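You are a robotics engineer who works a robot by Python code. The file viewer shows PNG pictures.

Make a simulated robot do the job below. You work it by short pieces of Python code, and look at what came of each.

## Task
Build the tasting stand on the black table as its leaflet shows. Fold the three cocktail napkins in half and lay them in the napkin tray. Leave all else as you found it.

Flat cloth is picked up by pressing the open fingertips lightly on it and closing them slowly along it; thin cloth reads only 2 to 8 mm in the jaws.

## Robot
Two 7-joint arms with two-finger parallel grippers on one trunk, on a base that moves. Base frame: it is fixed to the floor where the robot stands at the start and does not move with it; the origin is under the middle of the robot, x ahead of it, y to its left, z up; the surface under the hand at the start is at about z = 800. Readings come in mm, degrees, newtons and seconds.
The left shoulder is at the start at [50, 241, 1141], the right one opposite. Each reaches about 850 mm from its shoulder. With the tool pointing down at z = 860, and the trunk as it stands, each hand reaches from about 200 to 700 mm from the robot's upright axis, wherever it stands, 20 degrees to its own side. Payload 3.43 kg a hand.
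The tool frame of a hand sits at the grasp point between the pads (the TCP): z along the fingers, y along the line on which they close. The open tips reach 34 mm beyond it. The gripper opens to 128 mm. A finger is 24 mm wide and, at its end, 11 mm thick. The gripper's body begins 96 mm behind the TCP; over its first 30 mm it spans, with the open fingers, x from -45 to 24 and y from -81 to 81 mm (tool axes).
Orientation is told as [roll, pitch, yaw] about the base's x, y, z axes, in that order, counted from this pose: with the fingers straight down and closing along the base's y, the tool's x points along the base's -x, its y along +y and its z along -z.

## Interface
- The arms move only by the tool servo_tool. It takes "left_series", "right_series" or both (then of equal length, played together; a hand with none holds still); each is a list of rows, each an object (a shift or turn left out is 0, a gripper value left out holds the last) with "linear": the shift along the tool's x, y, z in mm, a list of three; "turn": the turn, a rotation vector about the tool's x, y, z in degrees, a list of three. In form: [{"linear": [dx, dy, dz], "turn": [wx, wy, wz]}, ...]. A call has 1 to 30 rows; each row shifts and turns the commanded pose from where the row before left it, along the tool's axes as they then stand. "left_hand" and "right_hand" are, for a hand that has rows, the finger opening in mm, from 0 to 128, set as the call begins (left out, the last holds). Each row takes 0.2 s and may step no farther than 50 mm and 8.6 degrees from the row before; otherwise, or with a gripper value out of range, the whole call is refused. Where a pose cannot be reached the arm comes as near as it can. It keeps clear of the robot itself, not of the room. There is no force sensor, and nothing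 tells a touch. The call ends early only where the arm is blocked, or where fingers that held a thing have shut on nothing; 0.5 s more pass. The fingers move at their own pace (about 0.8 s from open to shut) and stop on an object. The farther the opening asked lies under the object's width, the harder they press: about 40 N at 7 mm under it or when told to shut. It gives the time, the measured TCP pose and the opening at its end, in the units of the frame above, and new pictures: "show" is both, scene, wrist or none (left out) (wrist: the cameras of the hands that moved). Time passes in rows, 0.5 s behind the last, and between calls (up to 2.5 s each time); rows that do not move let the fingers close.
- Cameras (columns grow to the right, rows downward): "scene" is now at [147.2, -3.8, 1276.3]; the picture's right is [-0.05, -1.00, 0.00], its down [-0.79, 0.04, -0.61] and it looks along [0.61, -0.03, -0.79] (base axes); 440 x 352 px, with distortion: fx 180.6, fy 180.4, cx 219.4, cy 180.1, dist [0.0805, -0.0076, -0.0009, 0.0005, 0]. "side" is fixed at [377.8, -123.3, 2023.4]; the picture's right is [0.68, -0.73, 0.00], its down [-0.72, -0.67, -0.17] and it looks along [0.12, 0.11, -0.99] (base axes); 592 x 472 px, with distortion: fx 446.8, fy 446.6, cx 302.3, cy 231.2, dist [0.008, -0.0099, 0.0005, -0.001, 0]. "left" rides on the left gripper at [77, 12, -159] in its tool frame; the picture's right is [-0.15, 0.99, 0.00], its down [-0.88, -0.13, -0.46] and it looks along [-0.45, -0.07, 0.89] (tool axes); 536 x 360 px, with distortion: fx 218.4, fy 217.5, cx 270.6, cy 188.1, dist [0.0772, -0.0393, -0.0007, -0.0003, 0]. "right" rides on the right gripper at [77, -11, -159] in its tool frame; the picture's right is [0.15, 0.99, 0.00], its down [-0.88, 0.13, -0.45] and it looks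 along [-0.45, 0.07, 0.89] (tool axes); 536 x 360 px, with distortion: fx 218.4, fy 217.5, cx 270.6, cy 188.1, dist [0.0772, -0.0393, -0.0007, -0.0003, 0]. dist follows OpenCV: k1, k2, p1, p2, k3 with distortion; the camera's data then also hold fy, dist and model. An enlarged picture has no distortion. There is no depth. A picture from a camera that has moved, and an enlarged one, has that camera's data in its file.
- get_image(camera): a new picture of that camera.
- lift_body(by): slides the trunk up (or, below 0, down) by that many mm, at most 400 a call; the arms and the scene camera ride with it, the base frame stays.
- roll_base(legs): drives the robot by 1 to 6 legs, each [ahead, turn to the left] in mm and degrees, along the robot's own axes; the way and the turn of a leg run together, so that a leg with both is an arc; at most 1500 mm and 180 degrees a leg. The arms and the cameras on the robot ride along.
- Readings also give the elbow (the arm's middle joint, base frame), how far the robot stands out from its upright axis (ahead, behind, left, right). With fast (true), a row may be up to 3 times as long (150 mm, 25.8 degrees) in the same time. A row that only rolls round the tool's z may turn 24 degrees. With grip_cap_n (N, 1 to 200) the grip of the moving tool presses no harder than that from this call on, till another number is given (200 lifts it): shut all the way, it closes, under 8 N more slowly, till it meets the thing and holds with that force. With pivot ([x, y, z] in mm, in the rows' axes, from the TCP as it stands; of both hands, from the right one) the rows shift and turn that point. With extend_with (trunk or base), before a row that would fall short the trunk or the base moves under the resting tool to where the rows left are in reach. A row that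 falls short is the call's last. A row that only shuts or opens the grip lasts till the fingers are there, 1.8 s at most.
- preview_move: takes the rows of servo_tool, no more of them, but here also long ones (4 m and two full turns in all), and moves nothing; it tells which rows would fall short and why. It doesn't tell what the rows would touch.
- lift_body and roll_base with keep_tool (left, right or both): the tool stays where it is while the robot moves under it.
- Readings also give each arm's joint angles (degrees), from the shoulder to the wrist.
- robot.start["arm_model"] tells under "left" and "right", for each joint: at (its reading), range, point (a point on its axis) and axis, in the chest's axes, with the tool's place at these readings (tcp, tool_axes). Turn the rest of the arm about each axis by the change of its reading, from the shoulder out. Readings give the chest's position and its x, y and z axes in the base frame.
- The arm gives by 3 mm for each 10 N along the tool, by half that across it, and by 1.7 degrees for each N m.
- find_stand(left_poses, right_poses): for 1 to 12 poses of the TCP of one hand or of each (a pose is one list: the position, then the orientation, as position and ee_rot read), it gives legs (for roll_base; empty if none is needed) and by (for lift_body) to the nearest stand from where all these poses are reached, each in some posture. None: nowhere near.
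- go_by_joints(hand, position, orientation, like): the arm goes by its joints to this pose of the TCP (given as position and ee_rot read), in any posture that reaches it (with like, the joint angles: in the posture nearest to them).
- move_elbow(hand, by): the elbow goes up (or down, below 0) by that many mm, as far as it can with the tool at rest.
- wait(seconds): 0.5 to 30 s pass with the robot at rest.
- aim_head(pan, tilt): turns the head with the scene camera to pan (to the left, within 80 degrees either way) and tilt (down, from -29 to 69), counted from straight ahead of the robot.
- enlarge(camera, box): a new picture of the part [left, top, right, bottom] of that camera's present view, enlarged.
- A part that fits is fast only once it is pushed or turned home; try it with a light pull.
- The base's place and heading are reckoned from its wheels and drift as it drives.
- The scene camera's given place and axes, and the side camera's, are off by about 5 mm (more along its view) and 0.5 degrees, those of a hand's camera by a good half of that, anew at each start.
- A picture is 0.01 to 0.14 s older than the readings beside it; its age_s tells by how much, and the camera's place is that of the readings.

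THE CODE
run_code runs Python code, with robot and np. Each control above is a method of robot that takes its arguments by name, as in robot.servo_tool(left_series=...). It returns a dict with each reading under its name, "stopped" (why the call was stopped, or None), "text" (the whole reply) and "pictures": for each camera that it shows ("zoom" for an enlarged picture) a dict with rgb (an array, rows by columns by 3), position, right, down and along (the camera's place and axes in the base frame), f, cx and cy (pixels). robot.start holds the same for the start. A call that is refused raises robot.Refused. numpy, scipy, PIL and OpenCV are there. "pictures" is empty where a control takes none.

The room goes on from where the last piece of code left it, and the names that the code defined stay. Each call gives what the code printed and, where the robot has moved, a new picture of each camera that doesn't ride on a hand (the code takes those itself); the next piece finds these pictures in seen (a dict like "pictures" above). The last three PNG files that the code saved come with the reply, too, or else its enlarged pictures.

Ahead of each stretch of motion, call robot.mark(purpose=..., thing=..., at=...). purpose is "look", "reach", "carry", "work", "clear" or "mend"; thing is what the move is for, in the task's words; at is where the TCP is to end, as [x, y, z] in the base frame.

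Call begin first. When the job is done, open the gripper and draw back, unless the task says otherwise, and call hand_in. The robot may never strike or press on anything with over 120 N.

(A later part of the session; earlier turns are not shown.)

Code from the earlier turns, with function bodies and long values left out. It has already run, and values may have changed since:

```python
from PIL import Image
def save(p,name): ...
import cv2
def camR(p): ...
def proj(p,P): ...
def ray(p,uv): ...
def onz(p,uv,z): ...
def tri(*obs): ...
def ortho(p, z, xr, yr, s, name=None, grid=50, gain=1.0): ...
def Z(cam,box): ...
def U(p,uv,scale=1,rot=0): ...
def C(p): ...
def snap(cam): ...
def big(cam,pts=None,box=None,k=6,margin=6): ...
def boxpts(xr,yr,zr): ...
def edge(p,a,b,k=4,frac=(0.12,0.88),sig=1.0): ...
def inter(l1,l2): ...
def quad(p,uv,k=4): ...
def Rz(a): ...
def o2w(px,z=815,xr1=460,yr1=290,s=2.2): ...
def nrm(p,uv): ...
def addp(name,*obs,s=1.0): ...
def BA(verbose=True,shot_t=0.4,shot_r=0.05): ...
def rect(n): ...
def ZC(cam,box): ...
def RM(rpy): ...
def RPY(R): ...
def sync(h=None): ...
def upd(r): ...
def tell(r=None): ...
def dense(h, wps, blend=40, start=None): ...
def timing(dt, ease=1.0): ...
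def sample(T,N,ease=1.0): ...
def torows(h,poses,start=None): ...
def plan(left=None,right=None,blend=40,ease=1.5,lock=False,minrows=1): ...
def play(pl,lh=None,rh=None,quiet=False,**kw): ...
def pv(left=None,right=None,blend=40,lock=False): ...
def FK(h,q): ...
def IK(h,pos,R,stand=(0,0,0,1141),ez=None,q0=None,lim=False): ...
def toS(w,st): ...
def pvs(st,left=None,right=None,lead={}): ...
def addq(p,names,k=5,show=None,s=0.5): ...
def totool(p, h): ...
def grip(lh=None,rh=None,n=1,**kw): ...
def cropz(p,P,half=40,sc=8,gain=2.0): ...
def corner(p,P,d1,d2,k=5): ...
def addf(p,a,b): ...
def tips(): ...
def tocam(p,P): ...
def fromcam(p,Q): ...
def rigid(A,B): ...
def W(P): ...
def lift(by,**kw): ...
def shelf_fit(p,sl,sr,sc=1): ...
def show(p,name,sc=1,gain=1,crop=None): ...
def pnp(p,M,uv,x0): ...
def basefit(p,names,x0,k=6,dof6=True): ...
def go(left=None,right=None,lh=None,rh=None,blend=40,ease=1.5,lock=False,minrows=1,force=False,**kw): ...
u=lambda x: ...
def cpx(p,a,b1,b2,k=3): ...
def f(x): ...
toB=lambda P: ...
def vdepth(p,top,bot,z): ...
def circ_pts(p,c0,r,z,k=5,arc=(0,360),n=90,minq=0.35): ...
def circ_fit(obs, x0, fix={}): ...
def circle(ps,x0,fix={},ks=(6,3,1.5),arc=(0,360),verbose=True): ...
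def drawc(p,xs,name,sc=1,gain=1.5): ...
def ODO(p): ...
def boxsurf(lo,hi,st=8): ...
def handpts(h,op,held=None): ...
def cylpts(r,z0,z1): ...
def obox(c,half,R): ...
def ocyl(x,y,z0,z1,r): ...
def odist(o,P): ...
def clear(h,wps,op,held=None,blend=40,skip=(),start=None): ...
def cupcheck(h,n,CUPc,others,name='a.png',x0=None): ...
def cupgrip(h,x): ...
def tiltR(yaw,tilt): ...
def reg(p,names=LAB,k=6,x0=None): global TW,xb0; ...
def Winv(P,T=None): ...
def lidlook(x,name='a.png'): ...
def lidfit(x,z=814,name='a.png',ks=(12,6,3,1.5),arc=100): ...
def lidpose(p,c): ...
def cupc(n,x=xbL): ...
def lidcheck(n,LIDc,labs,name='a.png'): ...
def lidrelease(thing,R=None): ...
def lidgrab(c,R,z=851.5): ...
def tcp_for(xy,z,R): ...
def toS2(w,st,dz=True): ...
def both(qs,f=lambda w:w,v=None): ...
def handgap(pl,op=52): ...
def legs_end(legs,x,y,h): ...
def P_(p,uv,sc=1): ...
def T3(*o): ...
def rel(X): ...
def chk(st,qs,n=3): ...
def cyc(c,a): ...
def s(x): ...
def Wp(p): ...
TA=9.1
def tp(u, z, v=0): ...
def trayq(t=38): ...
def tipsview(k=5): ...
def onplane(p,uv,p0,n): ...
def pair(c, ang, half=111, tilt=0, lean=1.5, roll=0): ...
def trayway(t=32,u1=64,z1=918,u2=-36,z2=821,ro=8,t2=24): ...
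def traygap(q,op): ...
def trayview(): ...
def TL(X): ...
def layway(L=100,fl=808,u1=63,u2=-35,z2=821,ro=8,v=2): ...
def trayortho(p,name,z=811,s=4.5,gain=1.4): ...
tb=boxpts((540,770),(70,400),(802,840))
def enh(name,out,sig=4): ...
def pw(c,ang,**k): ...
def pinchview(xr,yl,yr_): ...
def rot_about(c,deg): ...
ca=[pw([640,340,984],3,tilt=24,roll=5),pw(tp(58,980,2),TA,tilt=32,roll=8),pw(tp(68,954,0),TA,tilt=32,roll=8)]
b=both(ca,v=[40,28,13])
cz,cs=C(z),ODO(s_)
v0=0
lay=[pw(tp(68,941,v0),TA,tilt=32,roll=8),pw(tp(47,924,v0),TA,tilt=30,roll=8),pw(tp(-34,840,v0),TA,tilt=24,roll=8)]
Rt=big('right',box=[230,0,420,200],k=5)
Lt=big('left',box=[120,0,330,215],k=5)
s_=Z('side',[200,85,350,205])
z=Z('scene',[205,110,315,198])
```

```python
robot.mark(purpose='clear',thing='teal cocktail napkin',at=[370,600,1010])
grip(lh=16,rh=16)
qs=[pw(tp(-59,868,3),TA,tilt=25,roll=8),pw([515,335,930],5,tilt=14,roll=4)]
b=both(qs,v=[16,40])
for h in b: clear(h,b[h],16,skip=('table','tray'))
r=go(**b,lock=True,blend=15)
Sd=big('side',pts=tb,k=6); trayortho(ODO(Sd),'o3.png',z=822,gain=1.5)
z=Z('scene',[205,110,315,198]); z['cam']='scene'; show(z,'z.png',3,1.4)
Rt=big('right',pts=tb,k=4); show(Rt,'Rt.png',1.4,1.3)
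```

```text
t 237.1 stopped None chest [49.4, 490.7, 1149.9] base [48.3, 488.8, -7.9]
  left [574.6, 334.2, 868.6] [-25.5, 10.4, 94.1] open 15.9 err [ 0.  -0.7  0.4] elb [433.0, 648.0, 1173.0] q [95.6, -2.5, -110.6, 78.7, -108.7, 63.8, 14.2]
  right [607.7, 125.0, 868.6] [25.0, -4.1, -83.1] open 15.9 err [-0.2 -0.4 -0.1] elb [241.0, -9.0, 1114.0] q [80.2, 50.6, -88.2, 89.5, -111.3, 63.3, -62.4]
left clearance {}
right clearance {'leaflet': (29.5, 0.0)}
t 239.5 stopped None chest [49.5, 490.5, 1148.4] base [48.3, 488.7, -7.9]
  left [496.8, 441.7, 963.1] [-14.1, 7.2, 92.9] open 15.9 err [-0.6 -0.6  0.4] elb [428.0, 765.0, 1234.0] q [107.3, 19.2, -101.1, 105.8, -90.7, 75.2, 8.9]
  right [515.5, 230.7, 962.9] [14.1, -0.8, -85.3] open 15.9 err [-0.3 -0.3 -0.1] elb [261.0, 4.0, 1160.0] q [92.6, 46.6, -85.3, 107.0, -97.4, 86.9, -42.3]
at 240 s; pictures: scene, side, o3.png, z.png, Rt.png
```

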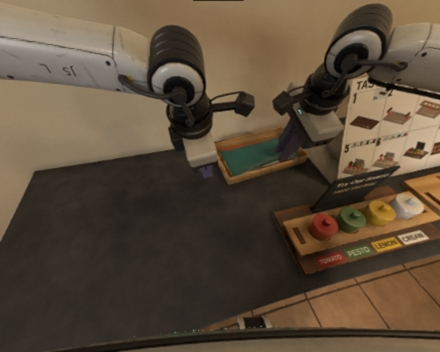

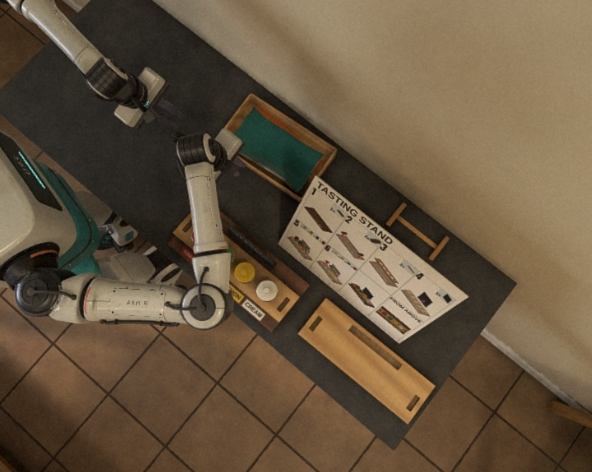

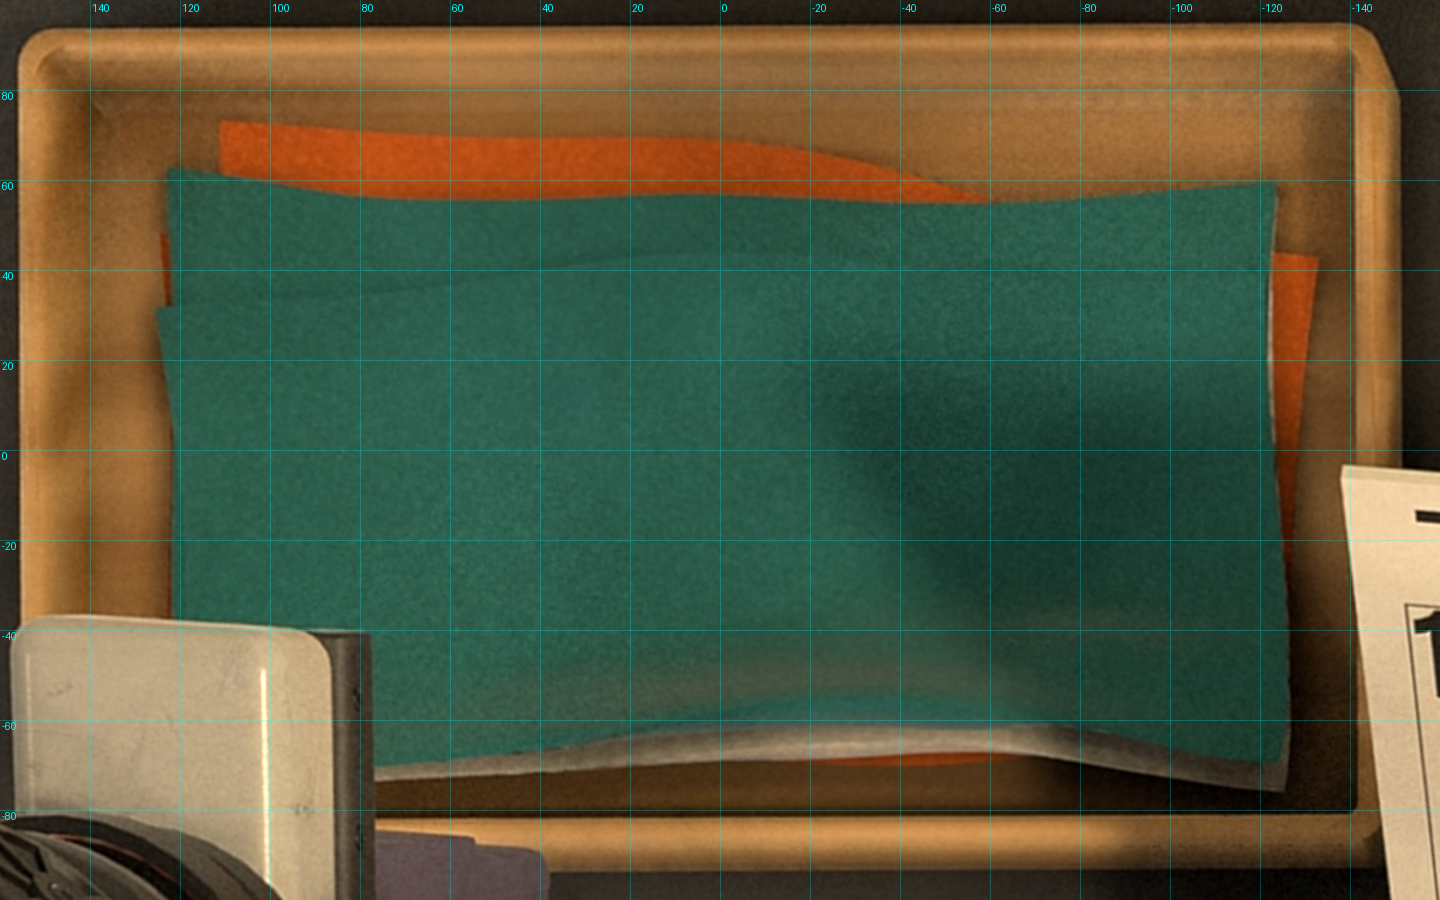

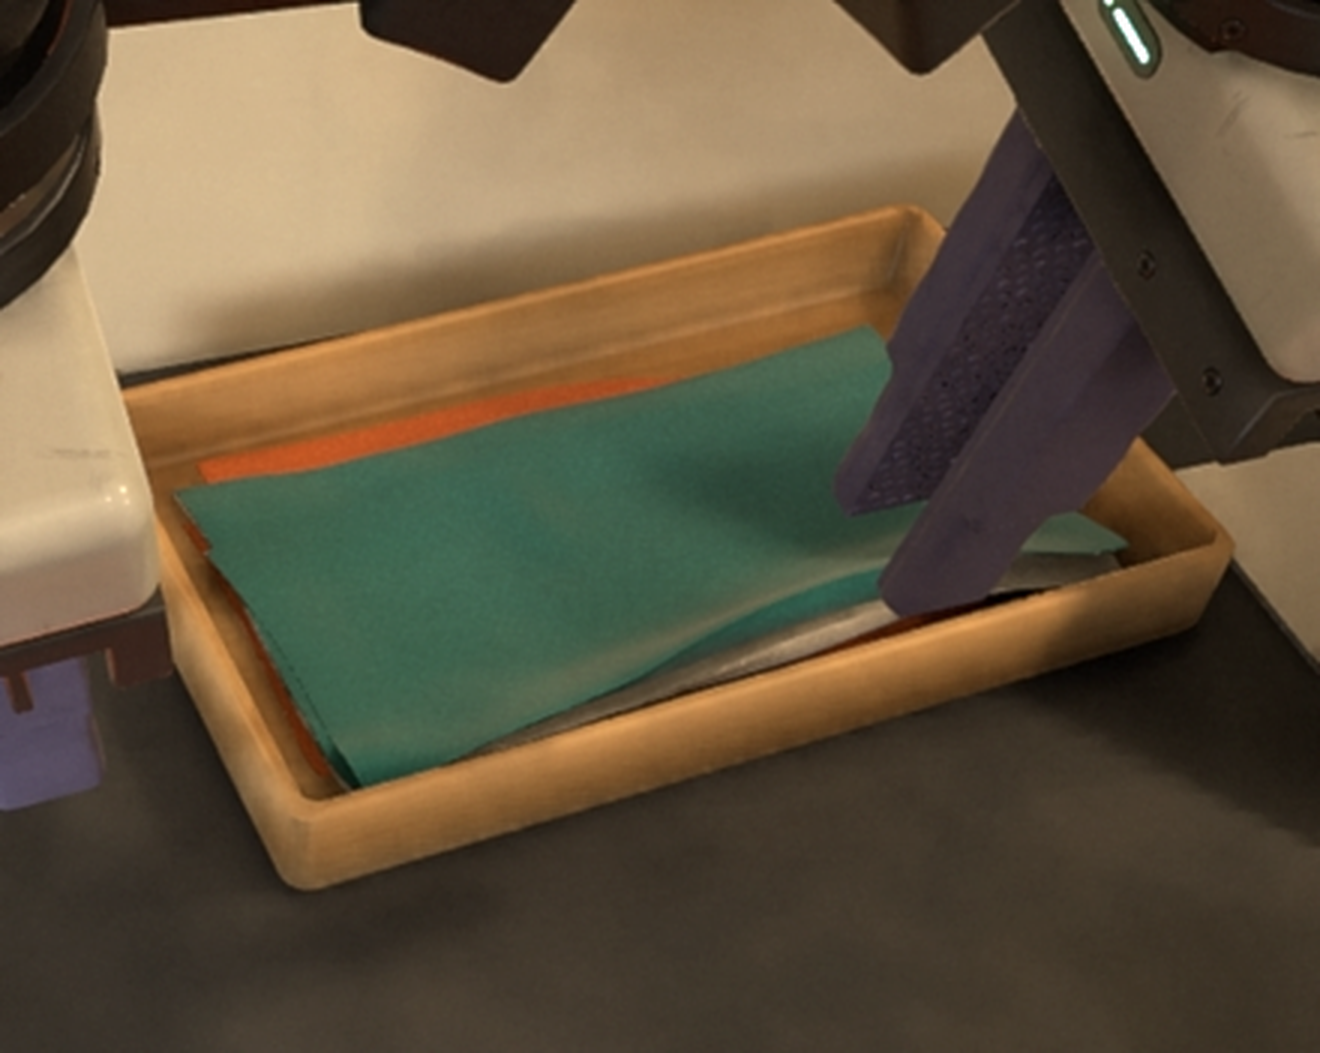

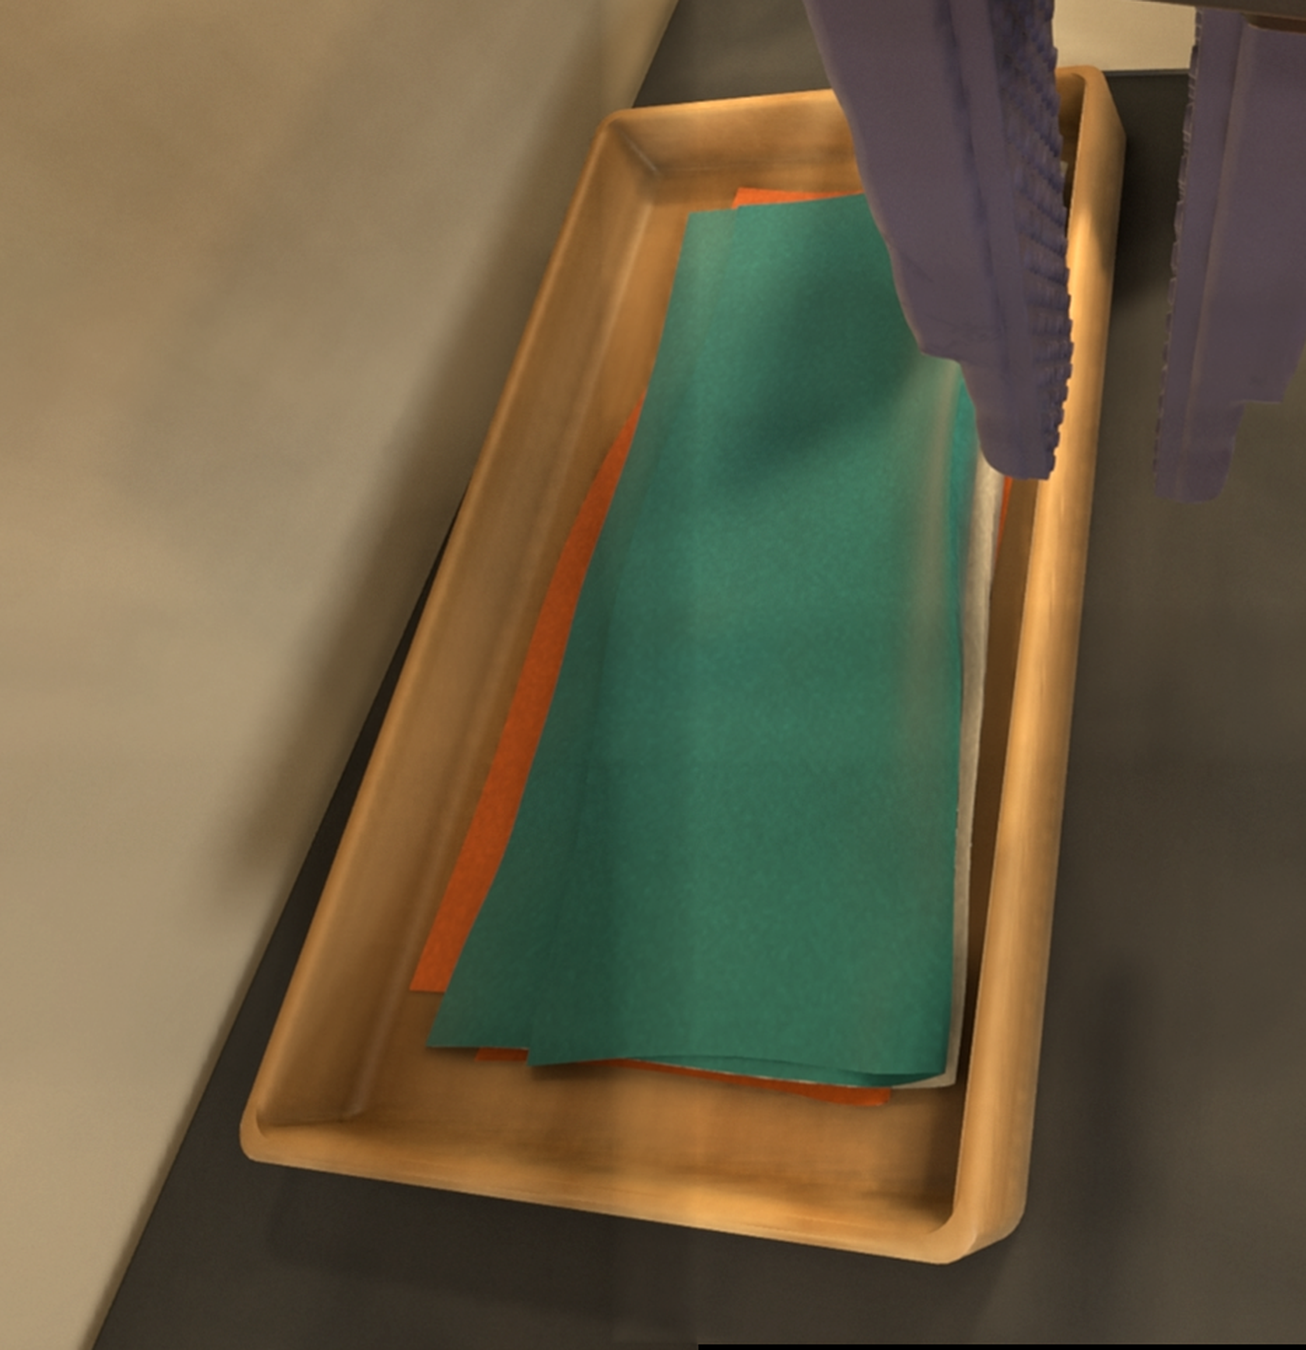

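```python
b=both([pair([385,520,985],0,half=125,tilt=0,lean=2)],v=[40])
for h in b: clear(h,b[h],100,skip=('table',))
r=go(**b,lock=True,lh=100,rh=100,grip_cap_n=200)
Sd=big('side',box=[160,80,480,440],k=4); show(Sd,'side.png',1.3,1.35)
Bs=big('scene',box=[200,70,440,290],k=5); show(Bs,'scene.png',1.2,1.3)
Sd2=big('side',pts=tb,k=6); trayortho(ODO(Sd2),'o3.png',z=822,gain=1.5)
```

```text
left clearance {}
right clearance {}
t 241.6 stopped None chest [49.4, 490.6, 1150.1] base [48.3, 488.7, -7.9]
  left [384.2, 645.8, 1019.3] [-0.1, 2.1, 89.8] open 99.6 err [-0.8 -0.4  0.3] elb [329.0, 949.0, 1231.0] q [117.1, 57.8, -95.4, 132.9, -67.4, 91.0, -7.2]
  right [384.5, 393.7, 1019.1] [-0.1, 1.8, -90.1] open 99.9 err [-0.5 -0.1  0.1] elb [333.0, 95.0, 1199.0] q [99.0, 24.5, -79.0, 114.3, -76.1, 98.1, -6.2]
at 242 s; pictures: scene, side, side.png, scene.png, o3.png
```

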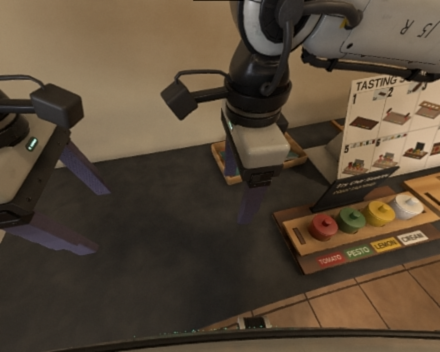

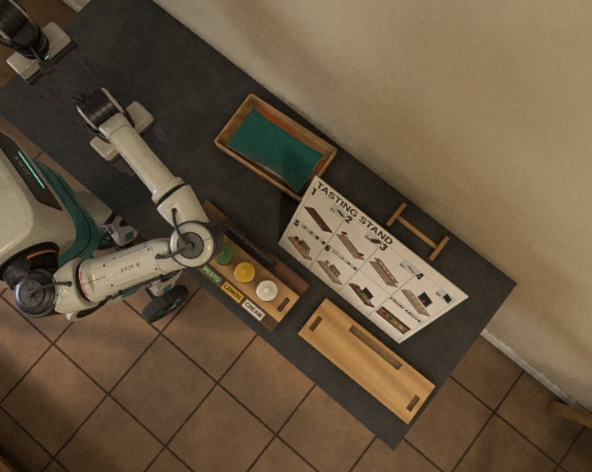

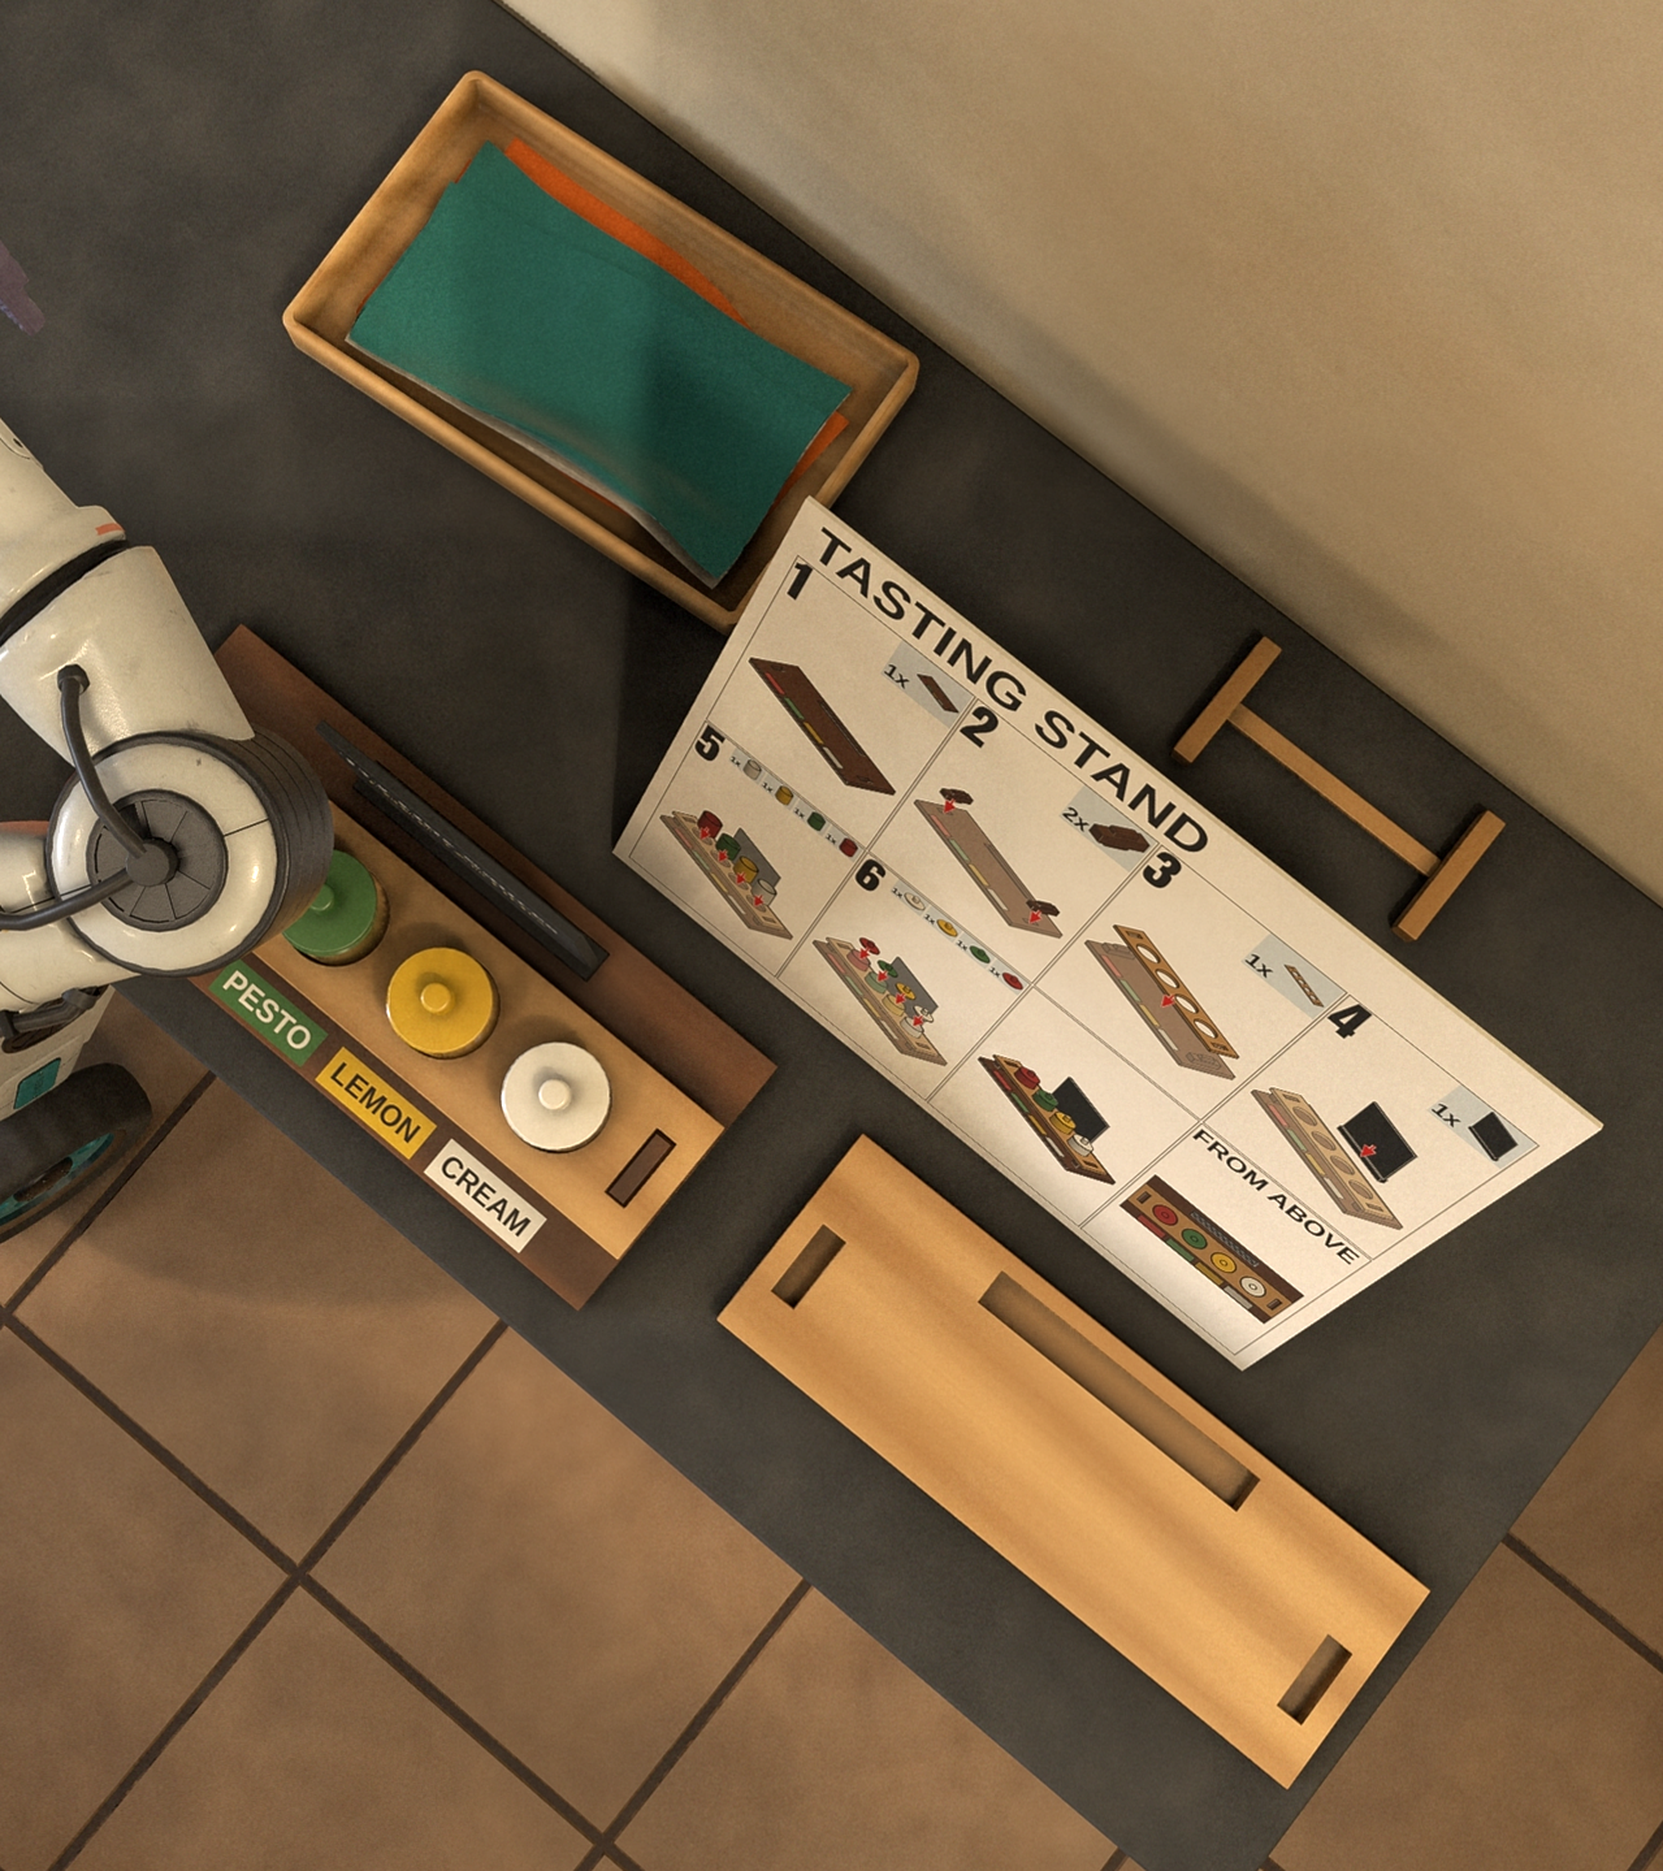

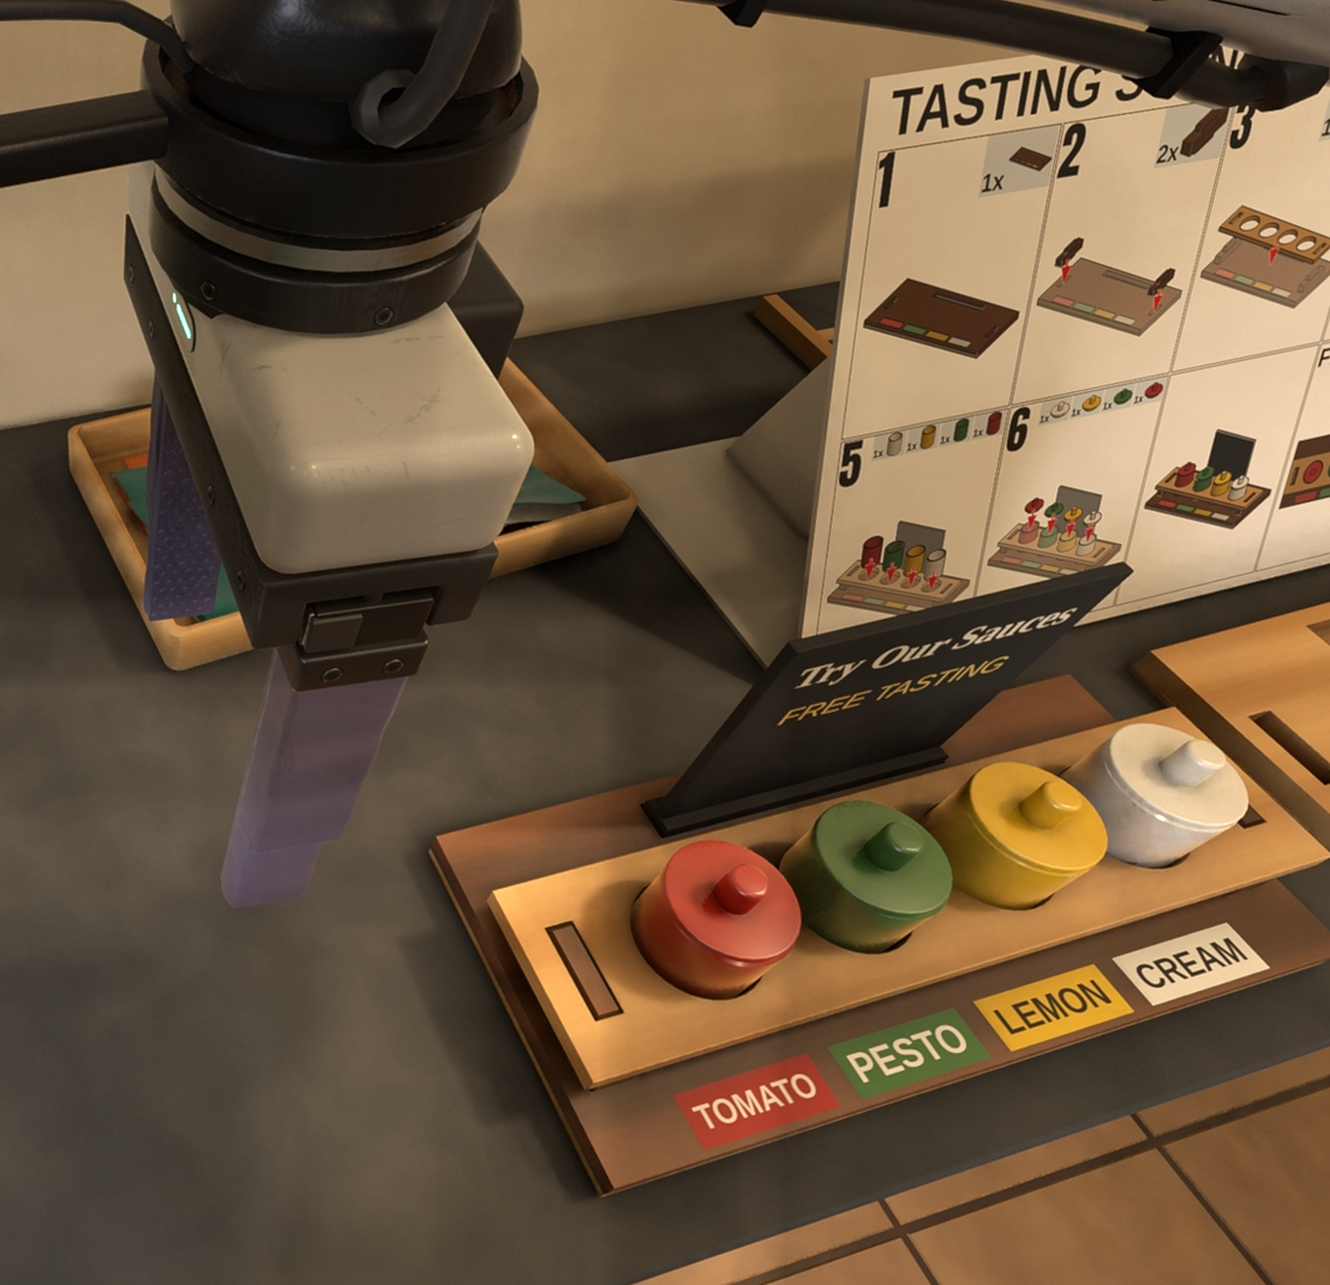

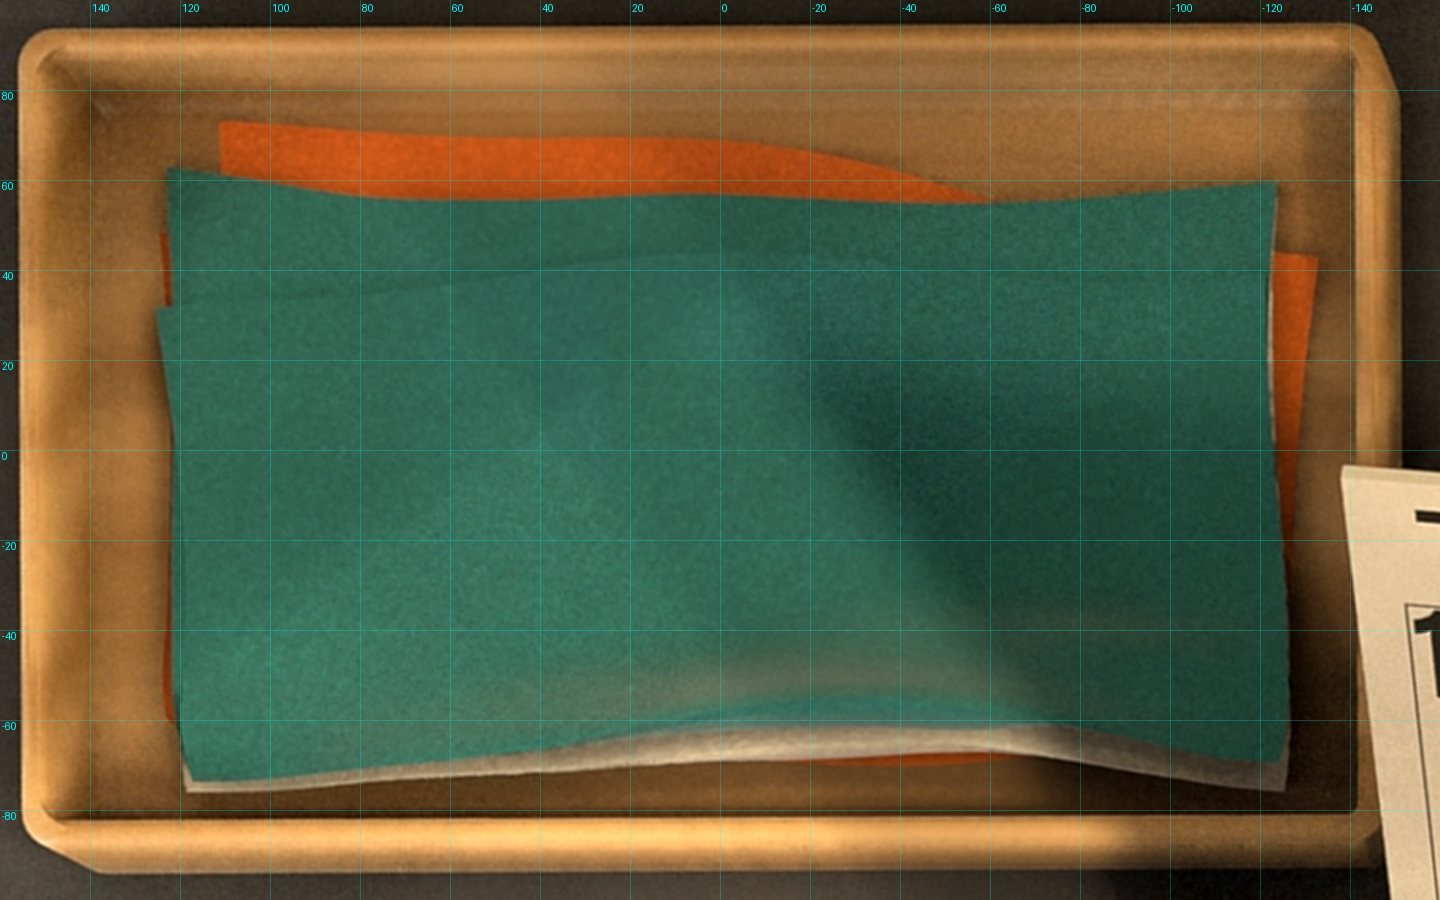

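```python
p0=robot.start['pictures']['side']['rgb']; p1=snap('side')['rgb']
im=np.hstack([p0[60:460,170:540],p1[60:460,170:540]])
Image.fromarray(np.clip(im*1.3,0,255).astype(np.uint8)).resize((1850,1000),Image.LANCZOS).save('cmp.png')
g0,g1=[cv2.cvtColor(np.asarray(p,np.uint8),cv2.COLOR_RGB2GRAY).astype(np.float32) for p in(p0,p1)]
for n,(l,t,r_,b_) in dict(leaflet=(340,200,460,320),tray=(236,88,272,108),rest=(385,198,452,260),holder=(385,385,440,430)).items():
    m=cv2.matchTemplate(g1[t-8:b_+8,l-8:r_+8],g0[t:b_,l:r_],cv2.TM_CCOEFF_NORMED); _,v,_,loc=cv2.minMaxLoc(m); print(n,'shift px',np.array(loc)-8,round(v,2))
# height of the teal fold's highest stretch: scene zoom z (before drawing back) against the side view
cs=ODO(Sd2)
for uv in[(860,553),(780,585),(600,680),(1125,546)]:
    o,d=ray(C(z),P_(z,uv,3)); 
    print(uv,[tuple(TL(o+d*(zz-o[2])/d[2])[:2]) for zz in(825,835,845)])
```

```text
leaflet shift px [0 0] 0.88
tray shift px [0 0] 0.98
rest shift px [0 0] 0.75
holder shift px [ 6 -8] 0.36
(860, 553) [(np.float64(-41.4), np.float64(-53.4)), (np.float64(-49.5), np.float64(-45.8)), (np.float64(-57.7), np.float64(-38.1))]
(780, 585) [(np.float64(-45.0), np.float64(-24.3)), (np.float64(-53.0), np.float64(-17.2)), (np.float64(-61.1), np.float64(-10.2))]
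(600, 680) [(np.float64(-60.7), np.float64(42.8)), (np.float64(-68.4), np.float64(48.3)), (np.float64(-76.1), np.float64(53.9))]
(1125, 546) [(np.float64(-66.1), np.float64(-129.5)), (np.float64(-73.7), np.float64(-120.2)), (np.float64(-81.3), np.float64(-110.8))]
at 242 s; pictures: cmp.png
```

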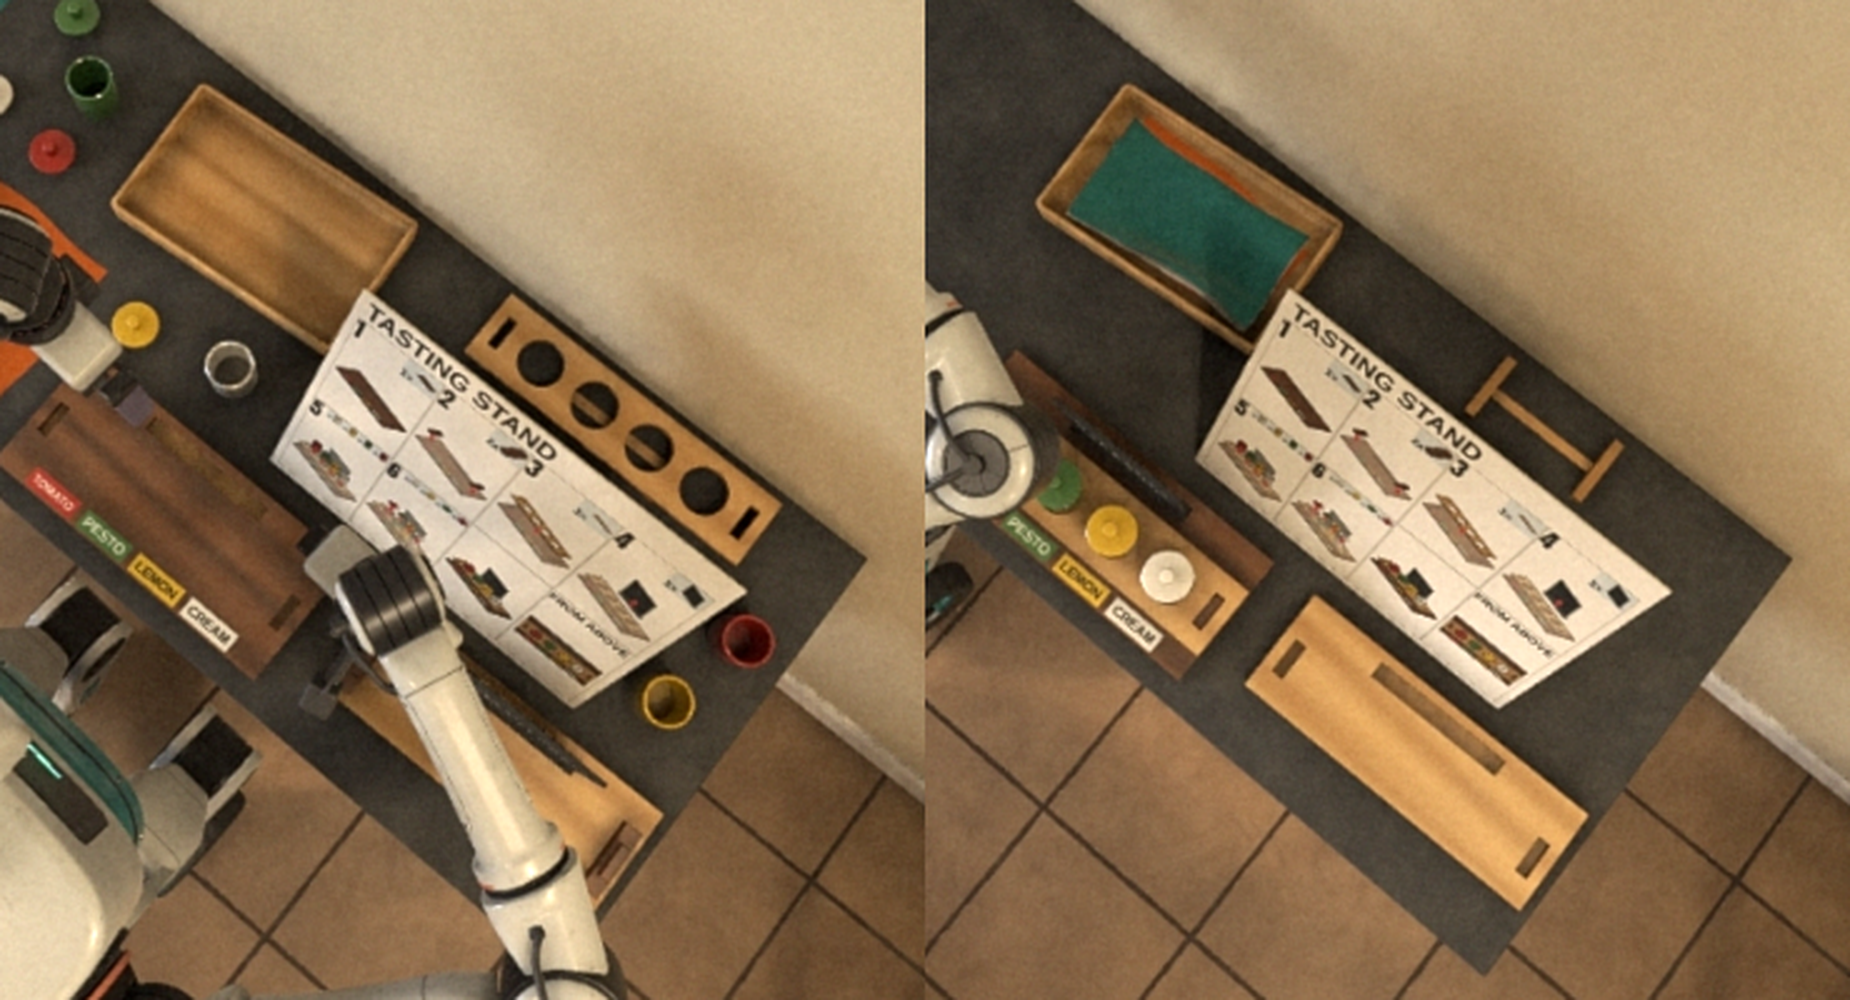

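Request:
hand_in()

```text
Handed in.
```

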